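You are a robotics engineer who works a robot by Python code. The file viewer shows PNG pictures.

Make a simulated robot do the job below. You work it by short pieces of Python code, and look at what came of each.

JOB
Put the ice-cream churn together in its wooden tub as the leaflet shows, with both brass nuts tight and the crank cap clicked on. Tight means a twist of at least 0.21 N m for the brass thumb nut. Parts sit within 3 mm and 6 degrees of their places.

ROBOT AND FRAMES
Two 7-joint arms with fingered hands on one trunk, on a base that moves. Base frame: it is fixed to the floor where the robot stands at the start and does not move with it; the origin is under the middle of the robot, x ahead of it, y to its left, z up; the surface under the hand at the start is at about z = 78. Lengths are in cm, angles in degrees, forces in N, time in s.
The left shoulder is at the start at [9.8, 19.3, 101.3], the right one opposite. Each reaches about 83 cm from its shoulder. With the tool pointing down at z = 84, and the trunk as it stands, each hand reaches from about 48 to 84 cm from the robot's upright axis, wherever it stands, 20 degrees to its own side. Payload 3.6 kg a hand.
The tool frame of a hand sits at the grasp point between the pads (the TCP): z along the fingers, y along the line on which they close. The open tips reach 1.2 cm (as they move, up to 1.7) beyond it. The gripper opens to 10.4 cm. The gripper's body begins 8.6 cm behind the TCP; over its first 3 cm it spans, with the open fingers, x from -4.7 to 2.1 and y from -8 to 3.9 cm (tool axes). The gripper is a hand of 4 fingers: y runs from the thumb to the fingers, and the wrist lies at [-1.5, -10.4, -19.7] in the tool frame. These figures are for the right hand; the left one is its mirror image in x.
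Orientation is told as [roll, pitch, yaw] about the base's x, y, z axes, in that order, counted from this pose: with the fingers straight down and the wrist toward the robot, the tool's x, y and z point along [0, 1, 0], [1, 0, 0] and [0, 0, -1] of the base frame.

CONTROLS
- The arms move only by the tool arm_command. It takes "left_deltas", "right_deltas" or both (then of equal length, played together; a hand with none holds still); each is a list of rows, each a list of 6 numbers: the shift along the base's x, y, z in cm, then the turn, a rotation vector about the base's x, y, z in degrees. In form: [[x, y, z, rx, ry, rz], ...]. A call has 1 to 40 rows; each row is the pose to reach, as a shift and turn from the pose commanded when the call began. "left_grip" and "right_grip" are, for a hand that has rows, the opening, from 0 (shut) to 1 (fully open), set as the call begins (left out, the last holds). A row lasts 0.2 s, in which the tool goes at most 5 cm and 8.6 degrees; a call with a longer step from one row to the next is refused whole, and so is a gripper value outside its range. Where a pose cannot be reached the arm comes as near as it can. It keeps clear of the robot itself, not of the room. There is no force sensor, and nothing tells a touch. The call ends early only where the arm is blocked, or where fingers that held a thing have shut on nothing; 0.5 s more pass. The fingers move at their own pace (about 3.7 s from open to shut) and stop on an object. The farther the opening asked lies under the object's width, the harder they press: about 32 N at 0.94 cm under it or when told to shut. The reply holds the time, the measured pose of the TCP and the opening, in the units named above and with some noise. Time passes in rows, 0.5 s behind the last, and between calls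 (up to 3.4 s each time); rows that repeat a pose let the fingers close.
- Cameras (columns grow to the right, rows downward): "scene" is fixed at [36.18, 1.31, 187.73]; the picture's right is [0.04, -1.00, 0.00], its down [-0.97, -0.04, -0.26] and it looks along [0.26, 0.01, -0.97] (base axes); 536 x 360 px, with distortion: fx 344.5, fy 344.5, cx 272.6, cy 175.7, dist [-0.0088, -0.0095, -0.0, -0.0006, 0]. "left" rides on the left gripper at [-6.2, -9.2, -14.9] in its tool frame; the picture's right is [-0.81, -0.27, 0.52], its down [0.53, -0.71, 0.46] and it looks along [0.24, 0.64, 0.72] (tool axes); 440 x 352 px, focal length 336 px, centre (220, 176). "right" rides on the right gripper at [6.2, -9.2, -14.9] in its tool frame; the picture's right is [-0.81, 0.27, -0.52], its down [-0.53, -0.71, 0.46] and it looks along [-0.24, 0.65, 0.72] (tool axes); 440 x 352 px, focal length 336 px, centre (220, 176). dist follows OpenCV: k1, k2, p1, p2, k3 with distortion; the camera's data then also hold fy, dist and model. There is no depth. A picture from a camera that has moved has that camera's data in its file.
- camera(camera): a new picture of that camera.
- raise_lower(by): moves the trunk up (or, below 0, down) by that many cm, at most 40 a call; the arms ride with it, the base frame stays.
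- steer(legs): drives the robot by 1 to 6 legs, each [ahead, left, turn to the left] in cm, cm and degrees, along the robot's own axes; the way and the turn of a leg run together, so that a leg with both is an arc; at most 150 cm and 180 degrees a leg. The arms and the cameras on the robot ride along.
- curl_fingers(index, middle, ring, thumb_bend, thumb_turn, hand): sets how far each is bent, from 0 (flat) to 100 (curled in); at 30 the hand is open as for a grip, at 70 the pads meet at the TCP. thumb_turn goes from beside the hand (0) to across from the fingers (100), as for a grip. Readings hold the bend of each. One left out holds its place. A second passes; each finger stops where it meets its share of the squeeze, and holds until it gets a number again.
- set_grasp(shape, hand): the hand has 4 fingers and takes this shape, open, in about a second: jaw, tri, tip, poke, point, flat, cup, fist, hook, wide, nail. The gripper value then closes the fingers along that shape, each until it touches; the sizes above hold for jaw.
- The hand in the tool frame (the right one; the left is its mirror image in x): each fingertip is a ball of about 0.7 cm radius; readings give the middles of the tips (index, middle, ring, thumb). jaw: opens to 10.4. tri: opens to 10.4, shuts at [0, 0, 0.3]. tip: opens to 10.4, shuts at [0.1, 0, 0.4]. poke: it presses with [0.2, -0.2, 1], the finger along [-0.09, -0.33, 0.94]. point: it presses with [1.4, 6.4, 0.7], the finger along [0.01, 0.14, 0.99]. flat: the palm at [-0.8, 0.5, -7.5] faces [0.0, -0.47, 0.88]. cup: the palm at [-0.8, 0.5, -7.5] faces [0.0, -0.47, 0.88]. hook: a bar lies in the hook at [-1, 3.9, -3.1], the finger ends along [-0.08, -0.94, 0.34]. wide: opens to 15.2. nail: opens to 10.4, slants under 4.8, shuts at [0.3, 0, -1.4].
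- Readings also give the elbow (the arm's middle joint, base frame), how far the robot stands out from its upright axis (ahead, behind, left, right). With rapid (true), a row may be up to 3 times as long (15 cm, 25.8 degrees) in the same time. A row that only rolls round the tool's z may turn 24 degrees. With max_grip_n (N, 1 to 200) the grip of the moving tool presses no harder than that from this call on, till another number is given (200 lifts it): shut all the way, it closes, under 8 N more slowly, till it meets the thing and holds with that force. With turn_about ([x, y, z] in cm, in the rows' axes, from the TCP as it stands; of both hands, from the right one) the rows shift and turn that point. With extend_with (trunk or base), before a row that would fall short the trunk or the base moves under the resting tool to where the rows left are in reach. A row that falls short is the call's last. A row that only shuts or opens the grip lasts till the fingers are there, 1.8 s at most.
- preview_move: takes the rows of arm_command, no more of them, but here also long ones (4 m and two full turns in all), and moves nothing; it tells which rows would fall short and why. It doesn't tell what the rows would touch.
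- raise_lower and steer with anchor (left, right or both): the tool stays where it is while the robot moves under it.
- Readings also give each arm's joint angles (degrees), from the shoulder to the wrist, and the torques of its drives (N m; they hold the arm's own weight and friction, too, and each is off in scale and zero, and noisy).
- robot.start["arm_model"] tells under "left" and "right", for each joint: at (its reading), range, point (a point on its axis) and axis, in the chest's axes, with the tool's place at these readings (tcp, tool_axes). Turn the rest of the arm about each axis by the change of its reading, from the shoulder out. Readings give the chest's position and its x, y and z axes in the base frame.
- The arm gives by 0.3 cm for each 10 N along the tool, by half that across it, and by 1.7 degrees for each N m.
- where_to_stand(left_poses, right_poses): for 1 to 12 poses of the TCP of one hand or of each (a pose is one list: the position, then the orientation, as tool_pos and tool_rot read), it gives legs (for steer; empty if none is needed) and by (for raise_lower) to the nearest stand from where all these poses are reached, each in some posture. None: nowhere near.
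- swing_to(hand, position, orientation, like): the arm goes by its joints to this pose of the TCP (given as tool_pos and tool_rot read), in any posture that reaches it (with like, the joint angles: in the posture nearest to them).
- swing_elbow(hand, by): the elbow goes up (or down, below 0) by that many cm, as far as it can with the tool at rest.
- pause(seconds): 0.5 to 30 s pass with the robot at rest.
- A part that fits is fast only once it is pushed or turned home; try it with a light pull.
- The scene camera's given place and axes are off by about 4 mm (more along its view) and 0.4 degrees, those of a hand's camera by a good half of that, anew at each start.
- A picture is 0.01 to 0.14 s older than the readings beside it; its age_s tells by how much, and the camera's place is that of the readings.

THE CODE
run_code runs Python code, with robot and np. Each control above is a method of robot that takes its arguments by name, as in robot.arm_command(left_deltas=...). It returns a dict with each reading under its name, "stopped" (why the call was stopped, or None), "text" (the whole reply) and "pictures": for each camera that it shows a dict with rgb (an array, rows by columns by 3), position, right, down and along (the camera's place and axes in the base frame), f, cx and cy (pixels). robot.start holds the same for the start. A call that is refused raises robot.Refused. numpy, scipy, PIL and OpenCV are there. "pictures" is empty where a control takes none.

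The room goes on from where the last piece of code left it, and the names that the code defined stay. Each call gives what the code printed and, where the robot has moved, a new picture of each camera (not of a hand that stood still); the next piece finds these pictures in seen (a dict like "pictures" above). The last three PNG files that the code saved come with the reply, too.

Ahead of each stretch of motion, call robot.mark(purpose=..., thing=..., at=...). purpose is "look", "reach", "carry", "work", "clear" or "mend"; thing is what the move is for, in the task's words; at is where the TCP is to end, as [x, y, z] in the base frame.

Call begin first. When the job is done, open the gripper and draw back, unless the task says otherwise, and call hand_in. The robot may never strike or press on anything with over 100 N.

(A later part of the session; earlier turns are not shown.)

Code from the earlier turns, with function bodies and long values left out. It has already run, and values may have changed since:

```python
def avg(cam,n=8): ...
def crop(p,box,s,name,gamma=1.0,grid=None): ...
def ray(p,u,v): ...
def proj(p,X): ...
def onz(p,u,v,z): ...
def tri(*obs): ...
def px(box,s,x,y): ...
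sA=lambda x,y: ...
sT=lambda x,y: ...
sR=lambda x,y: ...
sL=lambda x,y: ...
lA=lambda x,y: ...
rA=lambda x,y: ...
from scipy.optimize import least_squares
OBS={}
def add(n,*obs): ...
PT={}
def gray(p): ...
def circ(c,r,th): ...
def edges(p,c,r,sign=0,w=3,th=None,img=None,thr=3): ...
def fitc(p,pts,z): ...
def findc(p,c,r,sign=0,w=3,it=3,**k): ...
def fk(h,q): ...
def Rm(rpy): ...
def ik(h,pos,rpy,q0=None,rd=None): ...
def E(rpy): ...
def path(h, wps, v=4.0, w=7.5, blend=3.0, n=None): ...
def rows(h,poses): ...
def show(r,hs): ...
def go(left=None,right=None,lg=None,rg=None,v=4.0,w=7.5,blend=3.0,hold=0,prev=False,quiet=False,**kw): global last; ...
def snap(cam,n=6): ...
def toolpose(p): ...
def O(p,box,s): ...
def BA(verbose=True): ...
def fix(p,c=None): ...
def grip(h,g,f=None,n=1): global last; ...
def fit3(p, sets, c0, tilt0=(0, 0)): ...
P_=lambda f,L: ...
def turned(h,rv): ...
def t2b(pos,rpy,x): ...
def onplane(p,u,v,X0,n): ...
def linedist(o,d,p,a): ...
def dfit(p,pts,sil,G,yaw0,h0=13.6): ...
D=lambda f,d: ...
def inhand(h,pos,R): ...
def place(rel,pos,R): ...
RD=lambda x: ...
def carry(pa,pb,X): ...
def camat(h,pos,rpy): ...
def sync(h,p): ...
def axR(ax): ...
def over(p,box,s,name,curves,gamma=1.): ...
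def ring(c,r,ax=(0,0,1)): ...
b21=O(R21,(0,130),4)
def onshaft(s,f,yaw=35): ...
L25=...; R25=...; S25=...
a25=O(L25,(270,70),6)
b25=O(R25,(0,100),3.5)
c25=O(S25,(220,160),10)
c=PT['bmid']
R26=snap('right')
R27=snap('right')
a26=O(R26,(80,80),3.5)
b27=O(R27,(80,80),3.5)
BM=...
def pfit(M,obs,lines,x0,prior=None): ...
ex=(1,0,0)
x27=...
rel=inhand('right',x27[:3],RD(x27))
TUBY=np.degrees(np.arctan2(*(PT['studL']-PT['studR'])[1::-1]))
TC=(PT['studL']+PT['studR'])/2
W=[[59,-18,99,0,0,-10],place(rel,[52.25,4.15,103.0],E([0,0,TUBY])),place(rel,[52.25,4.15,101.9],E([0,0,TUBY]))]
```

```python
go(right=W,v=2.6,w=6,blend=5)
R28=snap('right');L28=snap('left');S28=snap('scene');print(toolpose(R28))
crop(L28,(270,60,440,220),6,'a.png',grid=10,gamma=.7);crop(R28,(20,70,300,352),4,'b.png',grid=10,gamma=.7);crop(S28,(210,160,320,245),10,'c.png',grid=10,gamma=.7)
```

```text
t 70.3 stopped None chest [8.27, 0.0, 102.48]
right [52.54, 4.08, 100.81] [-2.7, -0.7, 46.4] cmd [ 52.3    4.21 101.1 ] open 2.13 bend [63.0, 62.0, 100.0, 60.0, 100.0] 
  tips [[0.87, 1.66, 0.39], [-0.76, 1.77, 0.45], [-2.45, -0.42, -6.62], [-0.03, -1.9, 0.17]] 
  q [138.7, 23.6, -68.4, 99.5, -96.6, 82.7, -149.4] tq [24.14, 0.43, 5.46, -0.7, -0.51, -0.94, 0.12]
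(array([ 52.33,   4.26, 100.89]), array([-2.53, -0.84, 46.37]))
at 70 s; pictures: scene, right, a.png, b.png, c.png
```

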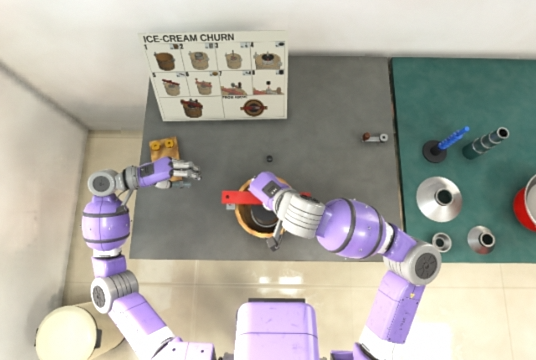

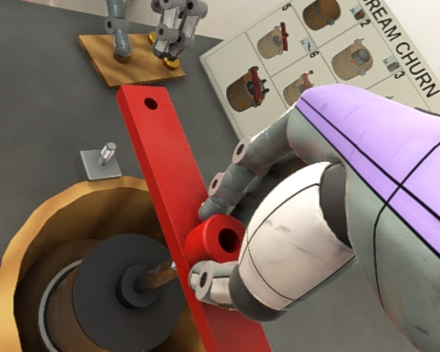

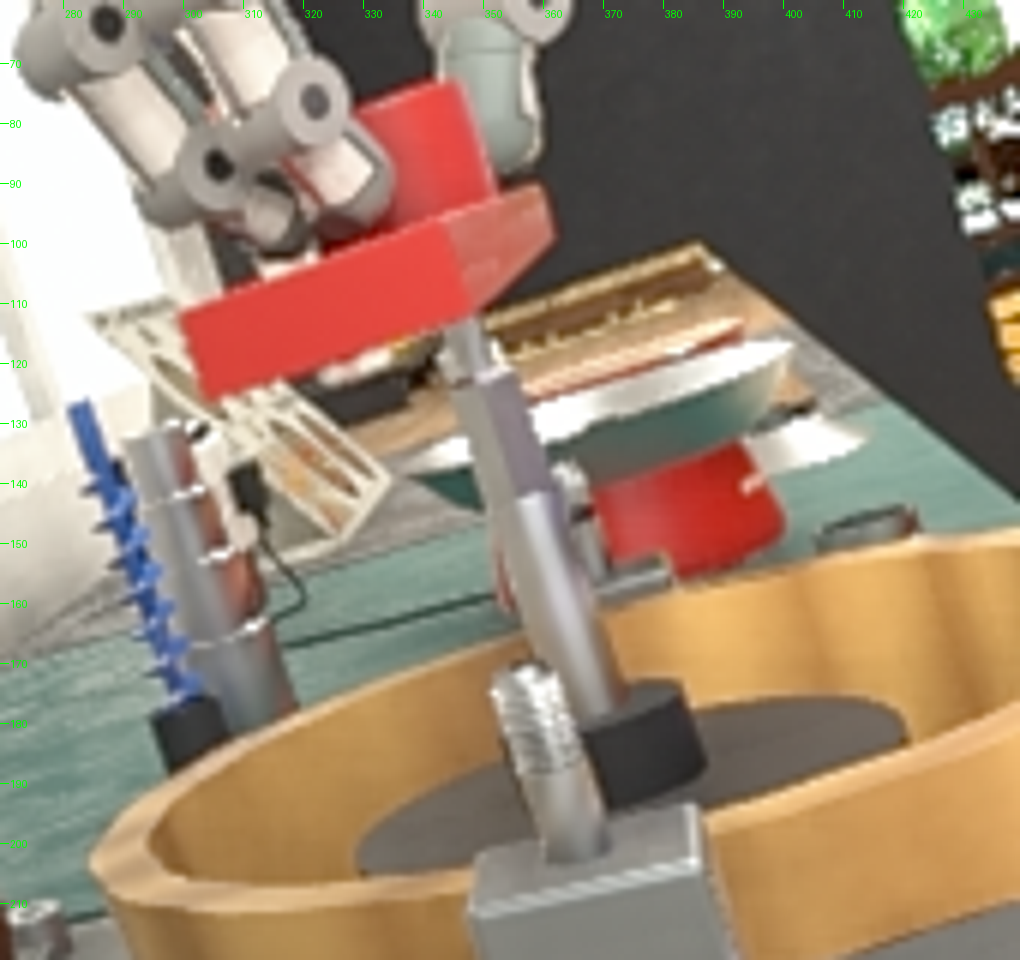

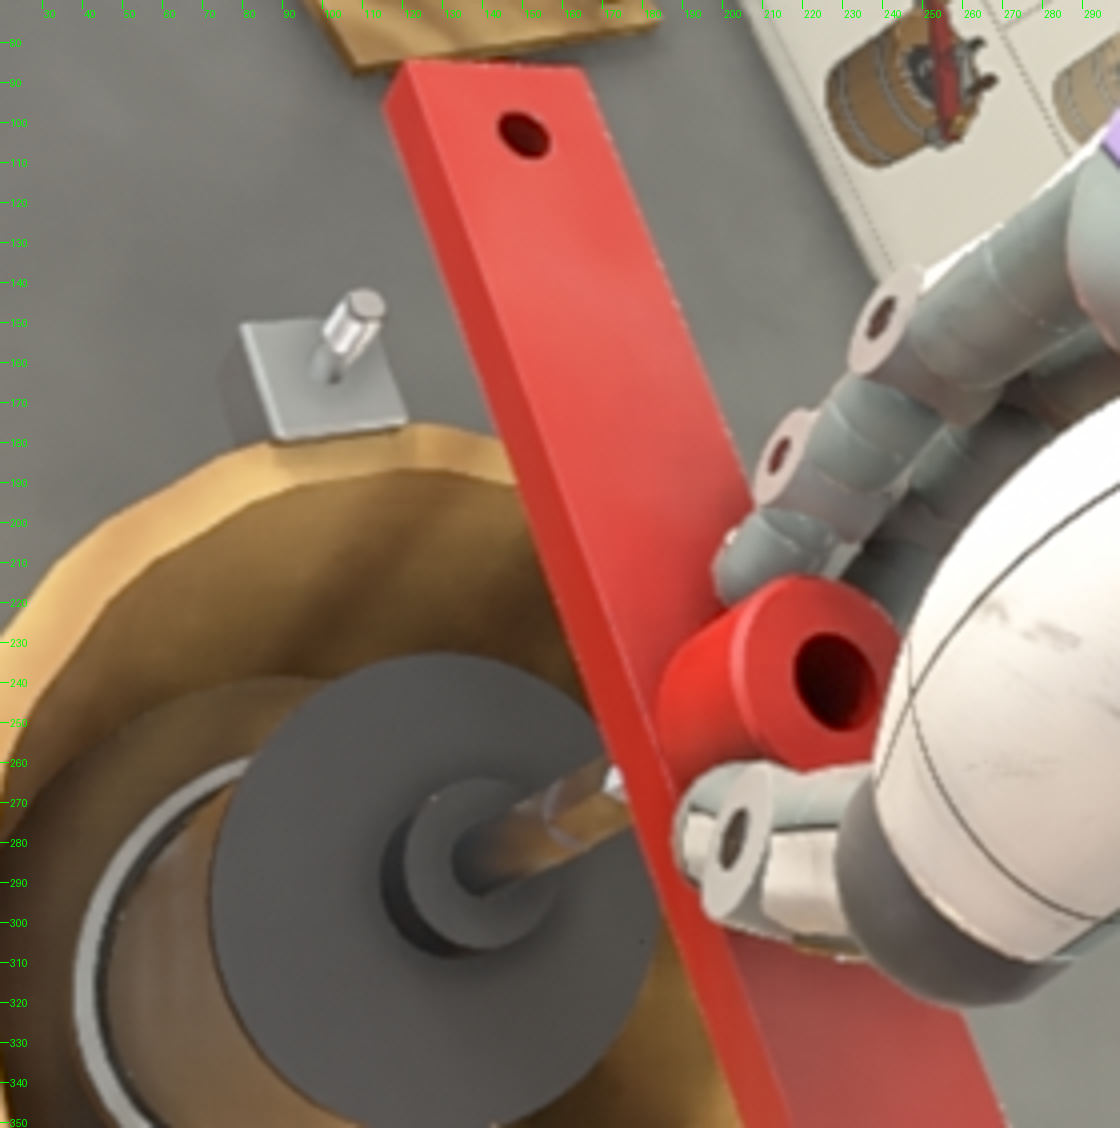

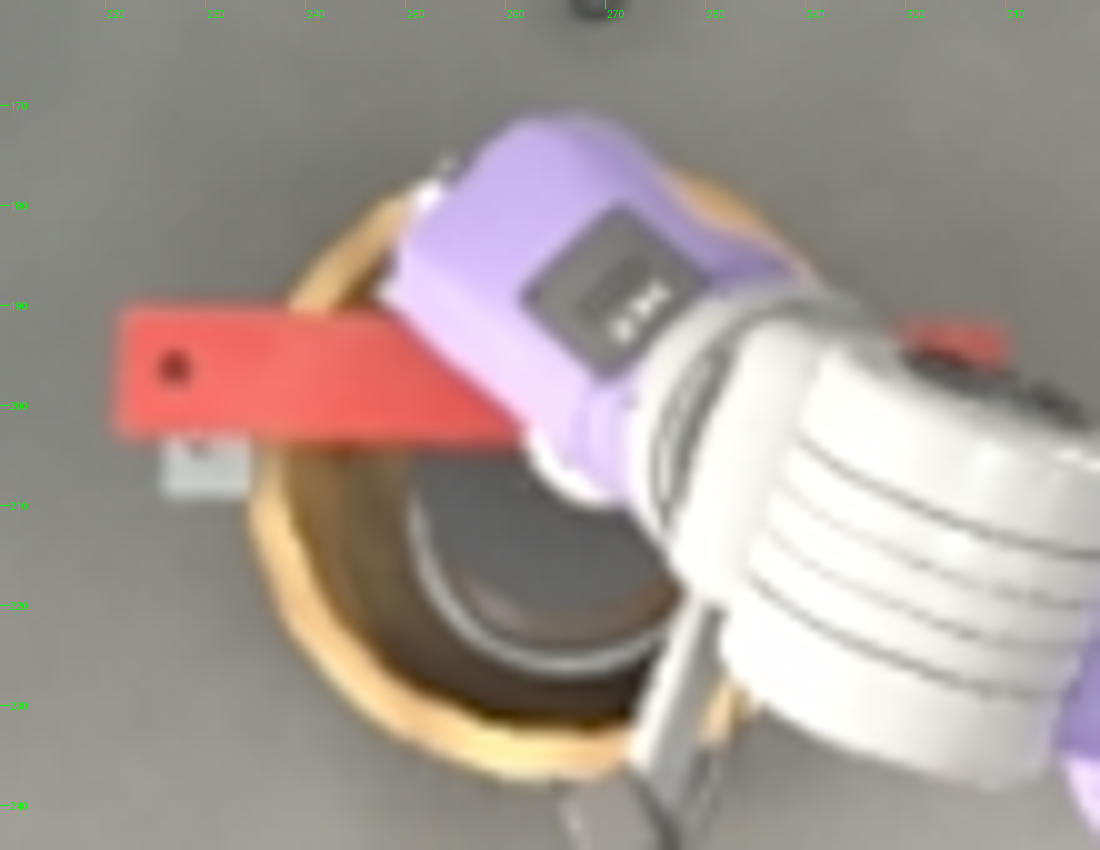

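```python
a28=O(L28,(270,60),6);b28=O(R28,(20,70),4);c28=O(S28,(210,160),10)
add('studL',b28(366,303));add('lug2',b28(241,323));add('lug3',b28(277,441));add('lug4',b28(409,422),b21(431,253))
BA(['pin2','studL','studR']);L28['own']=L25['own'];print(R28['own'])
TUBY=np.degrees(np.arctan2(*(PT['studL']-PT['studR'])[1::-1]));TC=(PT['studL']+PT['studR'])/2;print(TUBY,TC)
x28=pfit(BM,[('hole',b28(835,682)),('far',b28(524,135)),('cl',b28(406,61)),('cr',b28(582,68)),('clb',b28(383,108)),('cl',a28(442,223)),('cr',a28(179,313)),('clb',a28(471,314)),('crb',a28(205,404)),('nl',a28(541,183)),('nlb',a28(557,236)),('far',c28(175,368)),('cr',c28(120,305)),('nr',c28(1007,327))],[((BM['cl'],ex),b28(792,1120)),((BM['clb'],ex),b28(742,1120)),((BM['cr'],ex),b28(1006,1120))],[52.2,4.15,101.7,0,0,92])
for k in('far','near'): print(k,x28[:3]+RD(x28).apply(BM[k]))
print('bottom',x28[:3]+RD(x28).apply([0,0,-3.15]))
print('lid',fitc(R28,P_(b28,[(440,652),(330,680),(250,760),(215,880),(240,1000),(330,1112),(600,1065),(650,980),(560,690)]),89.65))
```

```text
studL [51.77 14.16 94.04] [0.06 0.07 0.12] [0.2, 0.6, 0.9, 0.3, 0.6, 0.5, 0.2, 0.5, 0.3, 0.5]
studR [52.42 -5.93 93.97] [0.07 0.08 0.14] [0.2, 0.3, 0.1, 0.3, 0.6, 0.2, 0.2, 0.3]
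pin2 [52.3   4.12 98.05] [0.09 0.12 0.15] [0.1, 0.1]
{'scene': array([-0.03,  0.28,  0.41, -0.58, -0.15, -0.18]), 'left': array([-0.09, -0.28, -0.32,  0.25, -0.12,  0.04]), 'right': array([-0.05, -0.07,  0.28, -0.01, -0.03,  0.07])} 49.65380968969855
[ 0.11  0.03  0.05 -0.04  0.12 -0.01]
91.85194550758011 [52.09  4.11 94.01]
pos [ 52.64   4.05 101.72] tilt,yaw [-0.69 -1.6  91.18] sd [0.03 0.02 0.03 0.12 0.53 0.1 ] 
res [-0.5 -0.6  1.4 -0.   0.3  0.2  1.6  0.6  0.6 -0.9  3.9 -0.9 -0.3  0.7  3.6  0.4  0.2 -0.1  0.2  0.4 -0.3 -0.3 -0.2  0.4  1.1  0.5 -1.1 -0.6 -1.
 -0.5  1.7]
far [52.49 14.04 99.56]
near [52.9  -5.99 99.82]
bottom [52.73  4.01 98.57]
lid (array([52.4 ,  4.11,  4.45]), 0.032, 9)
at 70 s; pictures: none, as the robot has not moved
```

```python
def mkBM(L,w,t,hb=2.03): return dict(hole=(0,0,0),far=(10.03,0,-hb),near=(-10.03,0,-hb),cl=(L,w,-hb),cr=(L,-w,-hb),clb=(L,w,-hb-t),crb=(L,-w,-hb-t),nl=(-L,w,-hb),nr=(-L,-w,-hb),nlb=(-L,w,-hb-t),nrb=(-L,-w,-hb-t))
ob28=[('hole',b28(835,682)),('far',b28(524,135)),('cl',b28(406,61)),('cr',b28(582,68)),('clb',b28(383,108)),('cl',a28(442,223)),('cr',a28(179,313)),('clb',a28(471,314)),('crb',a28(205,404)),('nl',a28(541,183)),('nlb',a28(557,236)),('far',c28(175,368)),('cr',c28(120,305)),('nr',c28(1007,327))]
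for L_,w_,t_ in ((11.4,1.6,1.1),(11.4,1.7,1.1),(11.3,1.65,1.1),(11.4,1.55,1.1)):
    BM=mkBM(L_,w_,t_)
    x=pfit(BM,ob28,[((BM['cl'],ex),b28(792,1120)),((BM['clb'],ex),b28(742,1120)),((BM['cr'],ex),b28(1006,1120))],[52.2,4.15,101.7,0,0,92])
BM=mkBM(11.4,1.6,1.1)
def bcurves(x):
    f=lambda ks:x[:3]+RD(x).apply([BM[k] for k in ks])
    return [f(['cl','cr','nr','nl','cl','clb','crb','cr','crb','nrb','nlb','clb']),[f(['far'])[0],f(['far'])[0]-[0,0,9]],[f(['near'])[0],f(['near'])[0]-[0,0,9]],[x[:3],x[:3]-[0,0,12]]]
over(L28,(270,60,440,220),6,'a.png',bcurves(x28),.7)
over(R28,(20,70,300,352),4,'b.png',bcurves(x28),.7)
```

```text
pos [ 52.64   4.05 101.71] tilt,yaw [-0.7  -1.67 91.12] sd [0.03 0.02 0.03 0.13 0.59 0.1 ] 
res [-0.8 -0.4  1.4 -0.   0.8 -0.3  1.4  1.3  1.3 -1.8  3.1 -0.2  0.2  0.7  2.6  0.6  0.5 -0.5  0.1  0.6 -0.4 -0.4 -0.3  0.4  1.4  0.7 -1.1 -0.3 -0.8
 -0.1  1.1]
pos [ 52.66   4.04 101.72] tilt,yaw [-0.7  -2.23 91.28] sd [0.03 0.02 0.03 0.13 0.61 0.14] 
res [ 0.3 -0.3  2.1  0.2 -1.8  0.2  4.6  1.2 -0.9 -1.3  5.9 -0.8 -3.   1.1  5.   0.1 -2.9 -0.1  0.6  0.6 -0.2 -0.4 -0.1  0.2  1.5 -0.6 -1.  -2.2 -1.9
 -0.9  4.6]
pos [ 52.66   4.08 101.7 ] tilt,yaw [-0.67 -1.36 91.22] sd [0.03 0.03 0.03 0.14 0.59 0.11] 
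res [-0.5 -1.6  1.2 -0.8 -0.   1.4  3.2  3.2  0.4 -0.2  4.8 -1.  -0.7  1.3  4.4 -0.4 -0.2 -0.1  0.2  0.7 -0.2 -0.3 -0.6  0.4  2.2  0.2 -2.6 -1.2 -1.3
 -0.7  2.3]
pos [ 52.62   4.05 101.72] tilt,yaw [-0.72 -1.71 91.01] sd [0.03 0.02 0.02 0.13 0.61 0.11] 
res [-1.  -0.4  1.7 -0.1  2.6 -0.3  0.6  1.2  3.2 -1.9  1.2  0.3  1.2  0.2  0.7  1.   1.5 -1.1 -0.2  0.5 -0.7 -0.5 -0.3  0.3  1.4  1.1 -1.1  0.6 -0.1
  0.7 -0.2]
at 70 s; pictures: a.png, b.png
```

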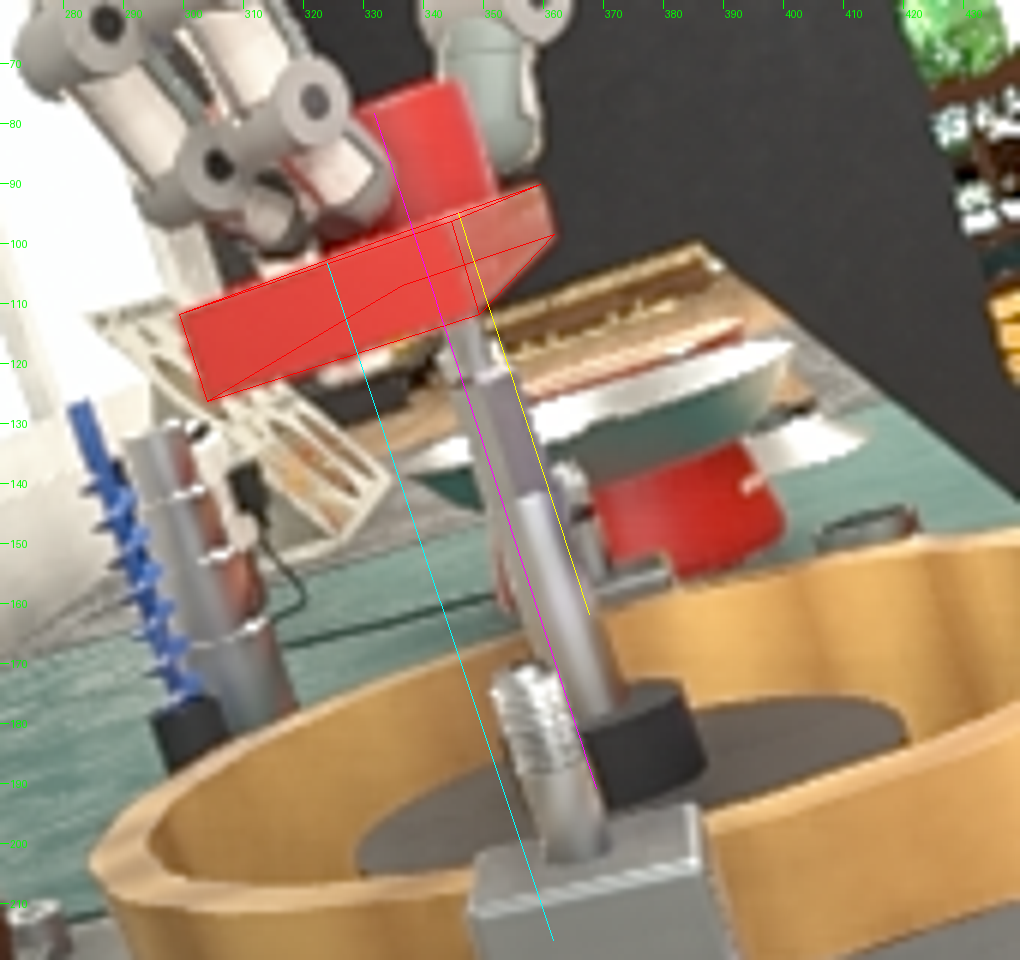

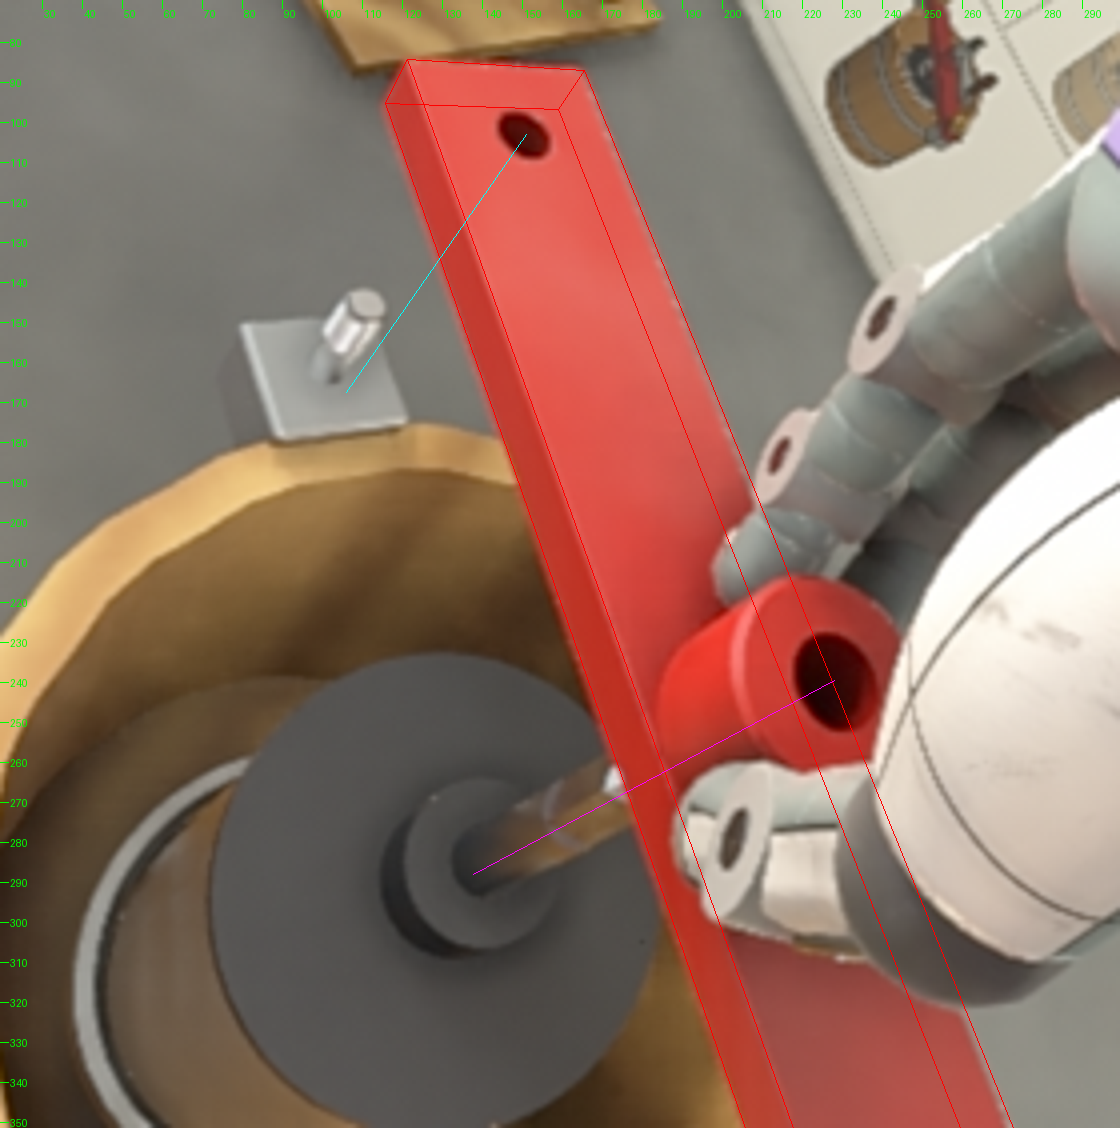

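```python
BM=mkBM(11.38,1.55,1.1);x28=x
rel=inhand('right',x28[:3],RD(x28))
go(right=[place(rel,[52.27,4.12,101.5],E([0,0,TUBY])),place(rel,[52.25,4.12,99.5],E([0,0,TUBY])),place(rel,[52.17,4.12,97.6],E([0,0,TUBY]))],v=.6,w=1,blend=0)
R29=snap('right');L29=snap('left');S29=snap('scene');print(toolpose(R29));L29['own']=L25['own']
crop(L29,(290,90,410,220),8,'a.png',grid=10,gamma=.7);crop(R29,(60,70,300,352),4,'b.png',grid=10,gamma=.7);crop(S29,(210,160,320,245),10,'c.png',grid=10,gamma=.7)
```

```text
t 72.8 stopped None chest [8.44, 0.03, 102.52]
right [51.85, 4.32, 96.82] [-1.3, -0.3, 46.6] cmd [51.82  4.28 97.  ] open 2.17 bend [64.0, 61.0, 100.0, 62.0, 100.0] 
  tips [[0.98, 1.66, 0.25], [-0.87, 1.81, 0.4], [-2.45, -0.42, -6.62], [-0.04, -1.91, 0.21]] 
  q [135.4, 25.7, -71.1, 103.9, -98.5, 79.0, -147.3] tq [23.95, -0.98, 5.75, -1.06, -0.49, -0.87, 0.17]
(array([51.83,  4.24, 96.89]), array([-1.3 , -0.2 , 46.73]))
at 73 s; pictures: scene, right, a.png, b.png, c.png
```

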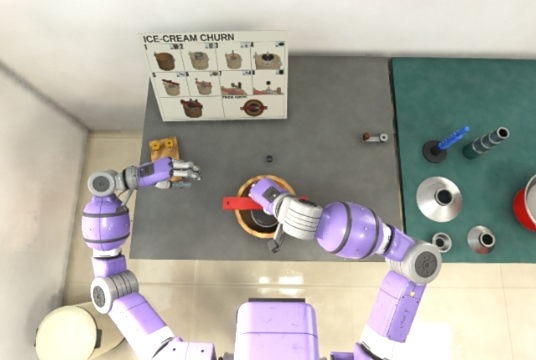

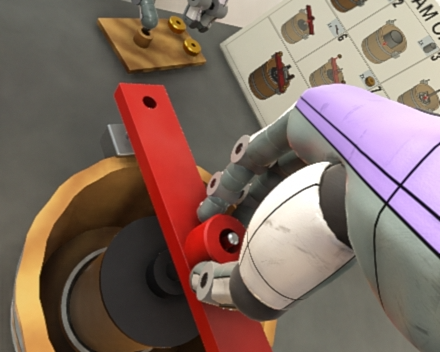

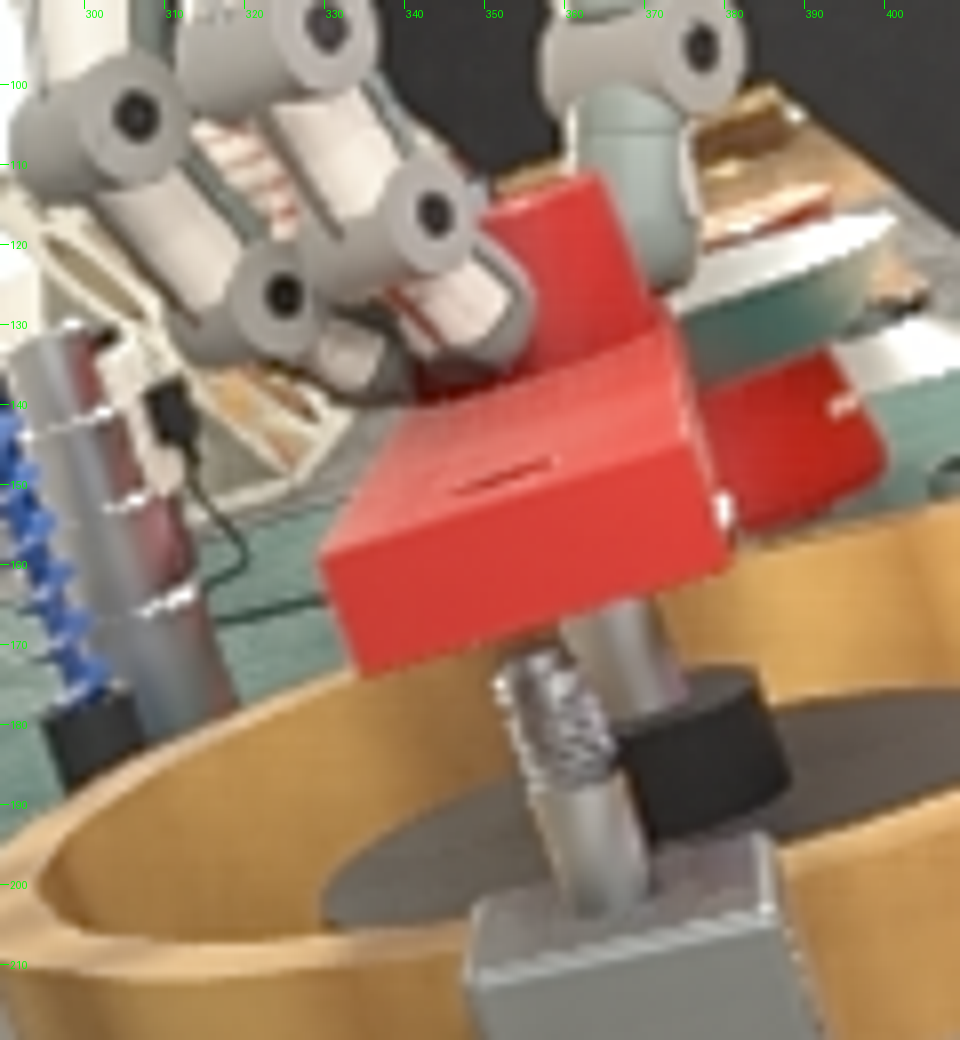

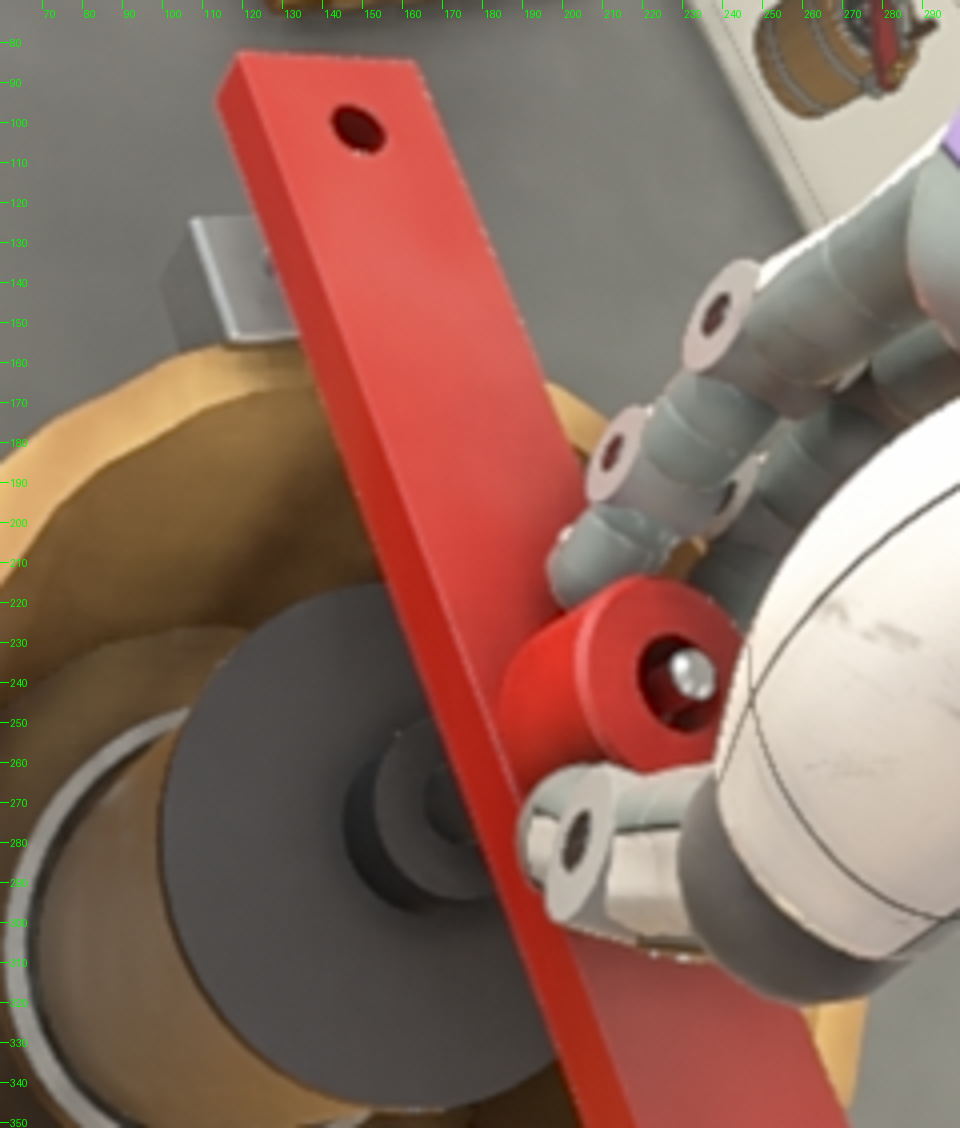

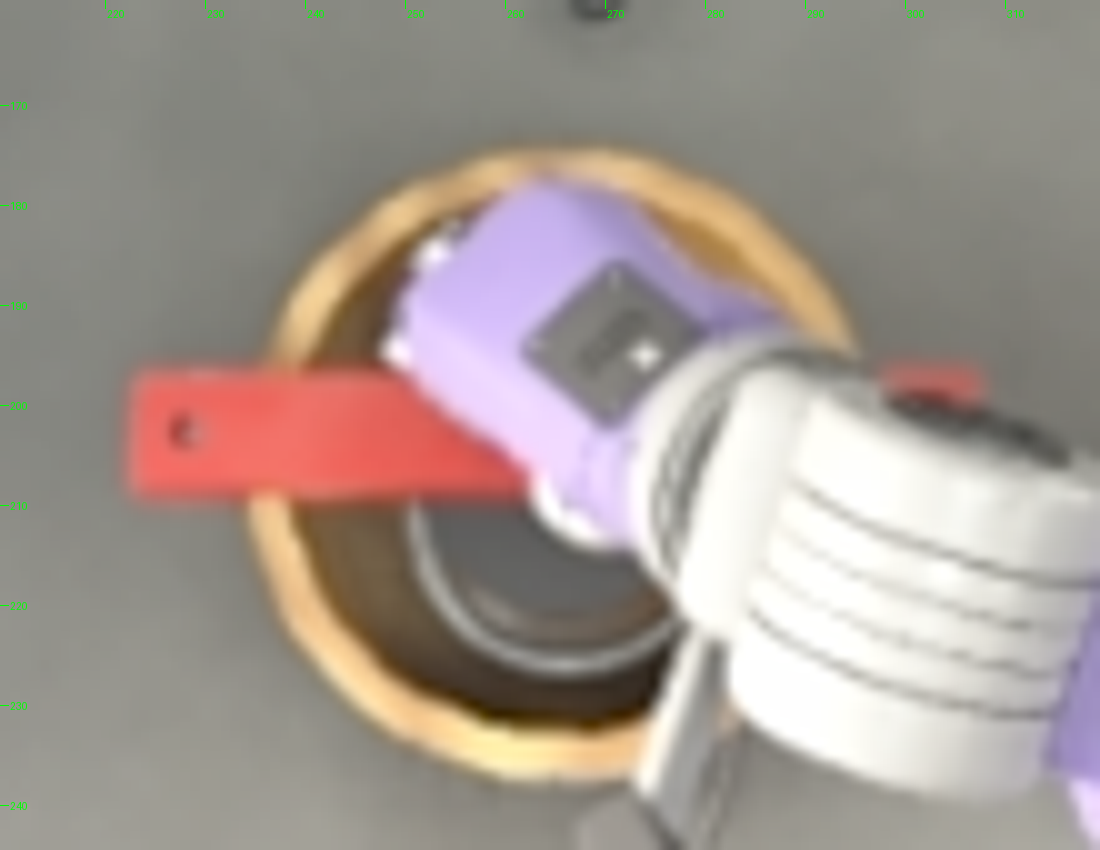

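```python
a29=O(L29,(290,90),8);b29=O(R29,(60,70),4);c29=O(S29,(210,160),10)
add('lug2',b29(191,216));add('lug3',b29(231,344))
BA(['studL','studR']);L29['own']=L25['own'];print(R29['own'])
ob=[('hole',b29(680,682)),('far',b29(359,129)),('cl',b29(238,51)),('cr',b29(414,60)),('clb',b29(215,97)),('cl',a29(691,435)),('cr',a29(321,556)),('clb',a29(732,566)),('crb',a29(358,679)),('nl',a29(676,322)),('far',a29(503,476)),('far',c29(188,431)),('cr',c29(133,368)),('cl',c29(129,493)),('nr',c29(985,369))]
x29=pfit(BM,ob,[((BM['cl'],ex),b29(632,1120)),((BM['clb'],ex),b29(582,1120)),((BM['cr'],ex),b29(848,1120))],[52.2,4.15,97.7,0,0,92])
for k,s in(('far','studL'),('near','studR')): X=x29[:3]+RD(x29).apply(np.array(BM[k])-[0,0,1.1]);print(k,X,X-PT[s])
over(L29,(290,90,410,220),8,'a.png',bcurves(x29),.7)
```

```text
studL [51.77 14.15 94.04] [0.06 0.07 0.12] [0.2, 0.6, 0.9, 0.3, 0.6, 0.5, 0.2, 0.5, 0.3, 0.5]
studR [52.42 -5.94 93.97] [0.07 0.08 0.14] [0.2, 0.3, 0.1, 0.3, 0.6, 0.2, 0.2, 0.3]
{'scene': array([-0.03,  0.27,  0.41, -0.58, -0.15, -0.19]), 'left': array([-0.09, -0.28, -0.32,  0.24, -0.12,  0.04]), 'right': array([-0.05, -0.07,  0.29, -0.01, -0.03,  0.06])} 51.27314949465591
[-0.01 -0.01  0.01  0.   -0.01 -0.01]
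pos [52.2   4.14 97.37] tilt,yaw [ 1.93  0.79 93.33] sd [0.07 0.02 0.11 0.53 0.69 0.31] 
res [-4.8  1.1 -0.2 -1.   1.9  0.5 -0.5  0.1  1.5 -1.3 -0.5  1.6  0.4 -0.2 -0.4 -0.4  1.2 -2.  -4.9 -7.2  0.9  1.4 -1.1 -0.4  0.6  1.6  1.  -1.7 -3.1
 -0.4  0.4  1.1 -3.1]
far [51.57 14.25 94.58] [-0.19  0.1   0.55]
near [52.73 -5.77 93.89] [ 0.31  0.17 -0.08]
at 73 s; pictures: a.png
```

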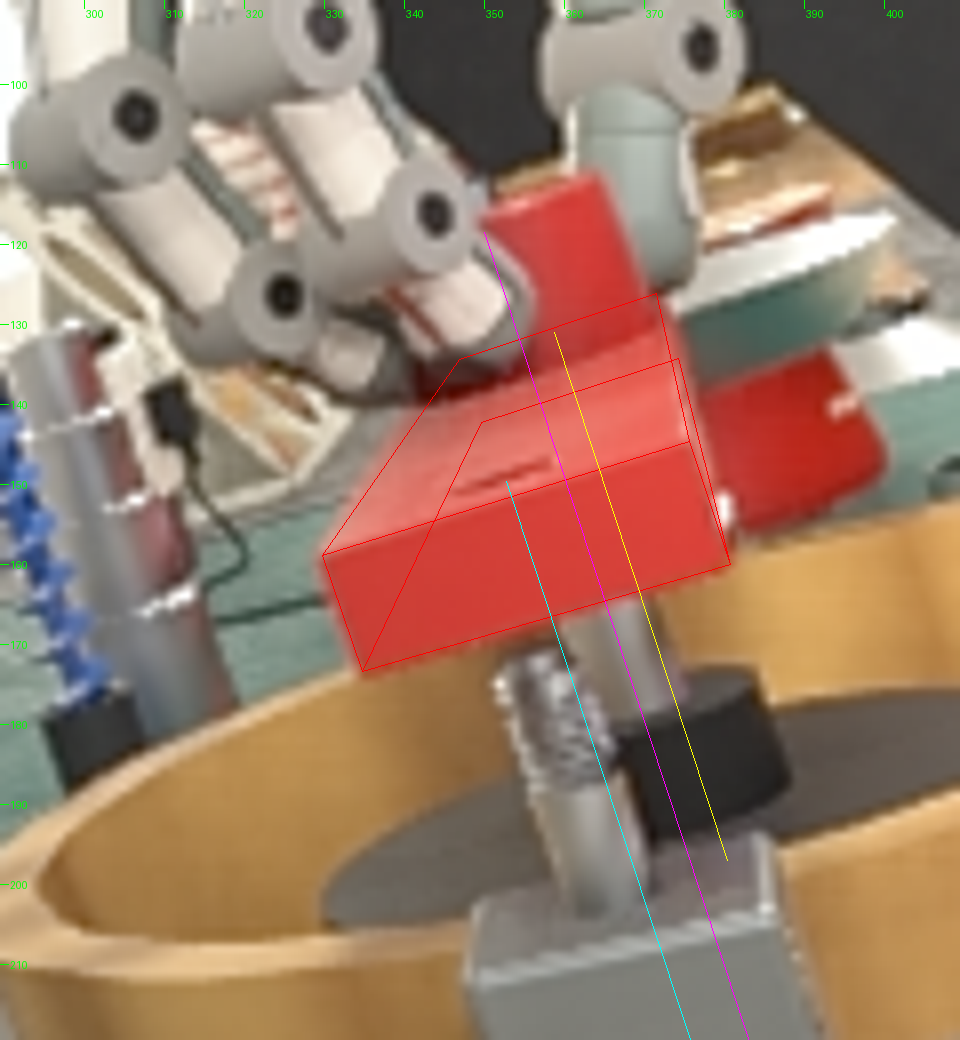

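```python
ob2=[o for o in ob if o[0]!='nl']
ln=[((BM['cl'],ex),b29(632,1120)),((BM['clb'],ex),b29(582,1120)),((BM['cr'],ex),b29(848,1120))]
for name,oo,ll in (('all',ob2,ln+[((BM['clb'],ex),a29(700,420))]),('right',[o for o in ob2 if o[1][0] is R29],ln)):
    x=pfit(BM,oo,ll,[52.1,4.15,97.7,0,0,92.5])
    for k,s in(('far','studL'),('near','studR')): X=x[:3]+RD(x).apply(np.array(BM[k])-[0,0,1.1]);print(name,k,X,X-PT[s])
    if name=='all': x29=x
over(L29,(290,90,410,220),8,'a.png',bcurves(x29)+[ring(x29[:3],1.5,RD(x29).apply([0,0,1]))],.7)
over(R29,(60,70,300,352),4,'b.png',bcurves(x29)+[ring(x29[:3],.65,RD(x29).apply([0,0,1]))],.7)
```

```text
pos [52.11  4.14 97.56] tilt,yaw [ 0.97  0.73 92.93] sd [0.05 0.02 0.06 0.33 0.72 0.21] 
res [-3.1 -0.5 -0.1 -0.8  1.8  0.9 -0.2  0.9  1.6 -0.4 -0.3  1.5  0.7 -0.4 -0.3 -0.6  1.4 -2.4  1.1  0.6 -0.8 -0.2  1.   1.7  1.2 -1.6 -2.2  0.5  1.4
  2.  -0.8 -0.1]
all far [51.56 14.2  94.61] [-0.21  0.05  0.57]
all near [52.59 -5.83 94.25] [0.17 0.11 0.29]
pos [51.75  4.02 98.09] tilt,yaw [-0.72  0.96 91.82] sd [0.12 0.04 0.16 0.6  0.9  0.42] 
res [-0.5  0.5 -0.7 -1.1  0.4 -0.1 -0.1  1.8  0.2 -0.3  0.3  0.   0.6]
right far [51.38 14.   94.84] [-0.39 -0.15  0.8 ]
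right near [52.02 -6.05 95.08] [-0.4  -0.11  1.11]
at 73 s; pictures: a.png, b.png
```

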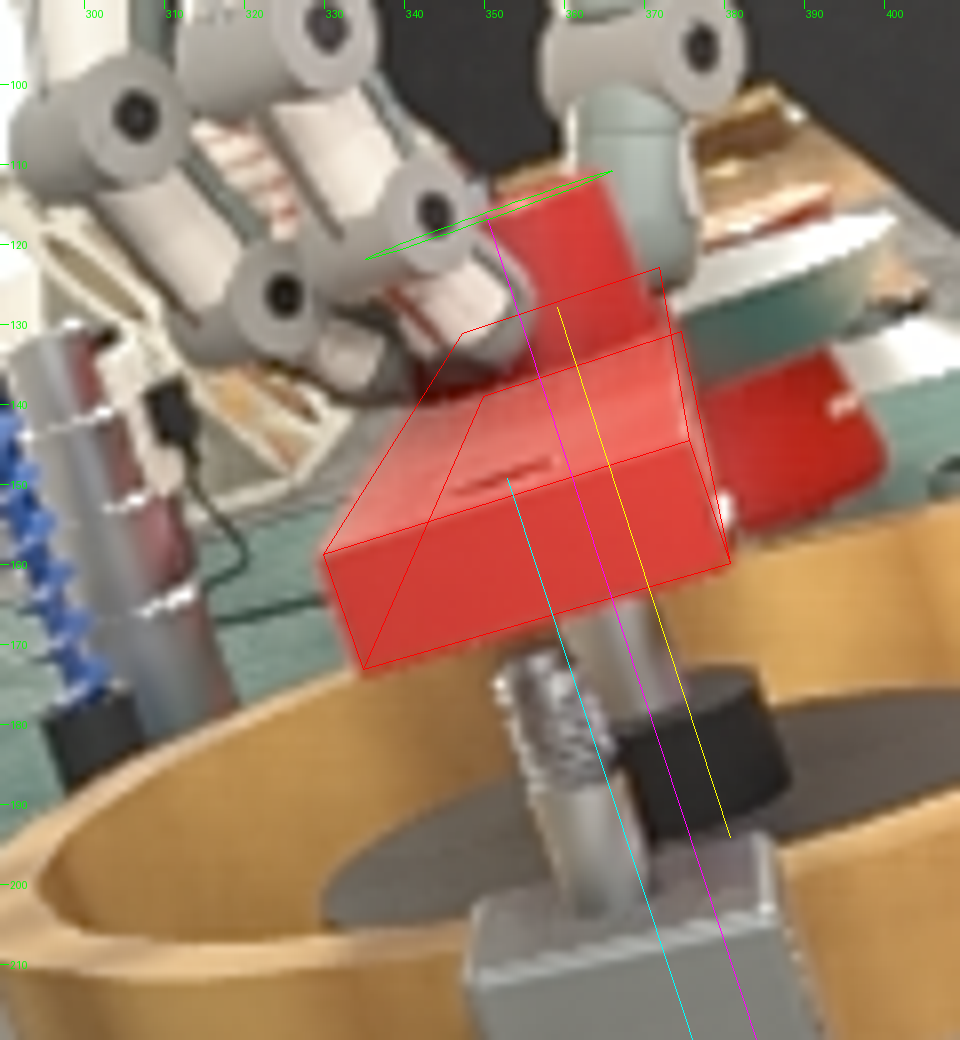

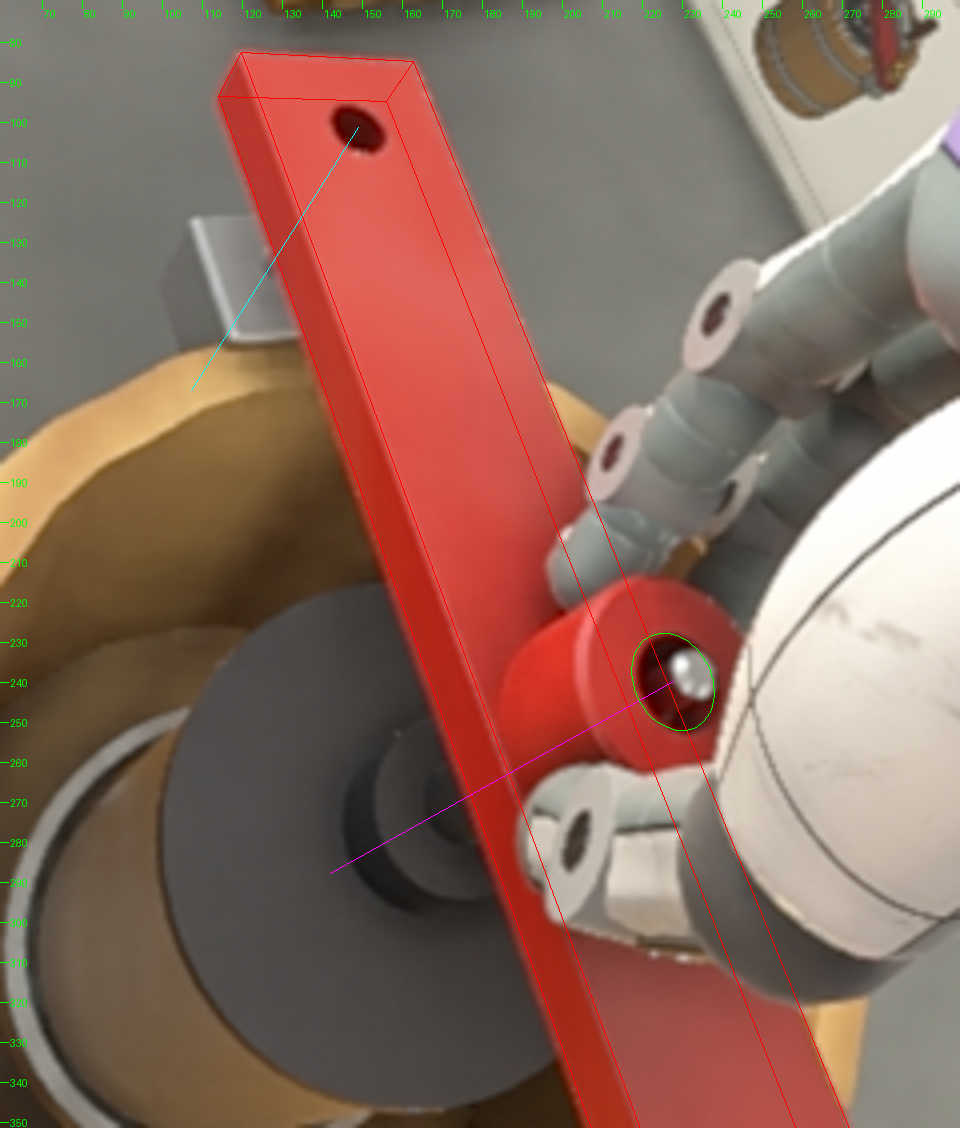

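```python
x29[0]=52.14;x29[5]=93.0
rel=inhand('right',x29[:3],RD(x29))
go(right=[place(rel,[52.11,4.11,97.45],E([0,0,TUBY])),place(rel,[52.11,4.11,96.1],E([0,0,TUBY]))],v=.35,w=.7,blend=0)
R30=snap('right');L30=snap('left');S30=snap('scene');print(toolpose(R30));L30['own']=L25['own']
crop(L30,(290,90,410,220),8,'a.png',grid=10,gamma=.7);crop(R30,(60,70,300,352),4,'b.png',grid=10,gamma=.7)
```

```text
t 74.6 stopped None chest [8.44, 0.03, 102.52]
right [51.85, 4.37, 95.32] [-2.1, -0.1, 45.9] cmd [51.8   4.25 95.53] open 2.12 bend [63.0, 61.0, 100.0, 62.0, 100.0] 
  tips [[0.9, 1.56, 0.42], [-0.87, 1.81, 0.4], [-2.45, -0.42, -6.62], [-0.02, -1.91, 0.32]] 
  q [134.4, 25.8, -72.4, 105.7, -100.9, 78.6, -145.4] tq [24.55, 0.09, 5.88, -0.47, -0.46, -0.71, 0.18]
(array([51.68,  4.33, 95.4 ]), array([-2.19,  0.04, 46.06]))
at 75 s; pictures: scene, right, a.png, b.png
```

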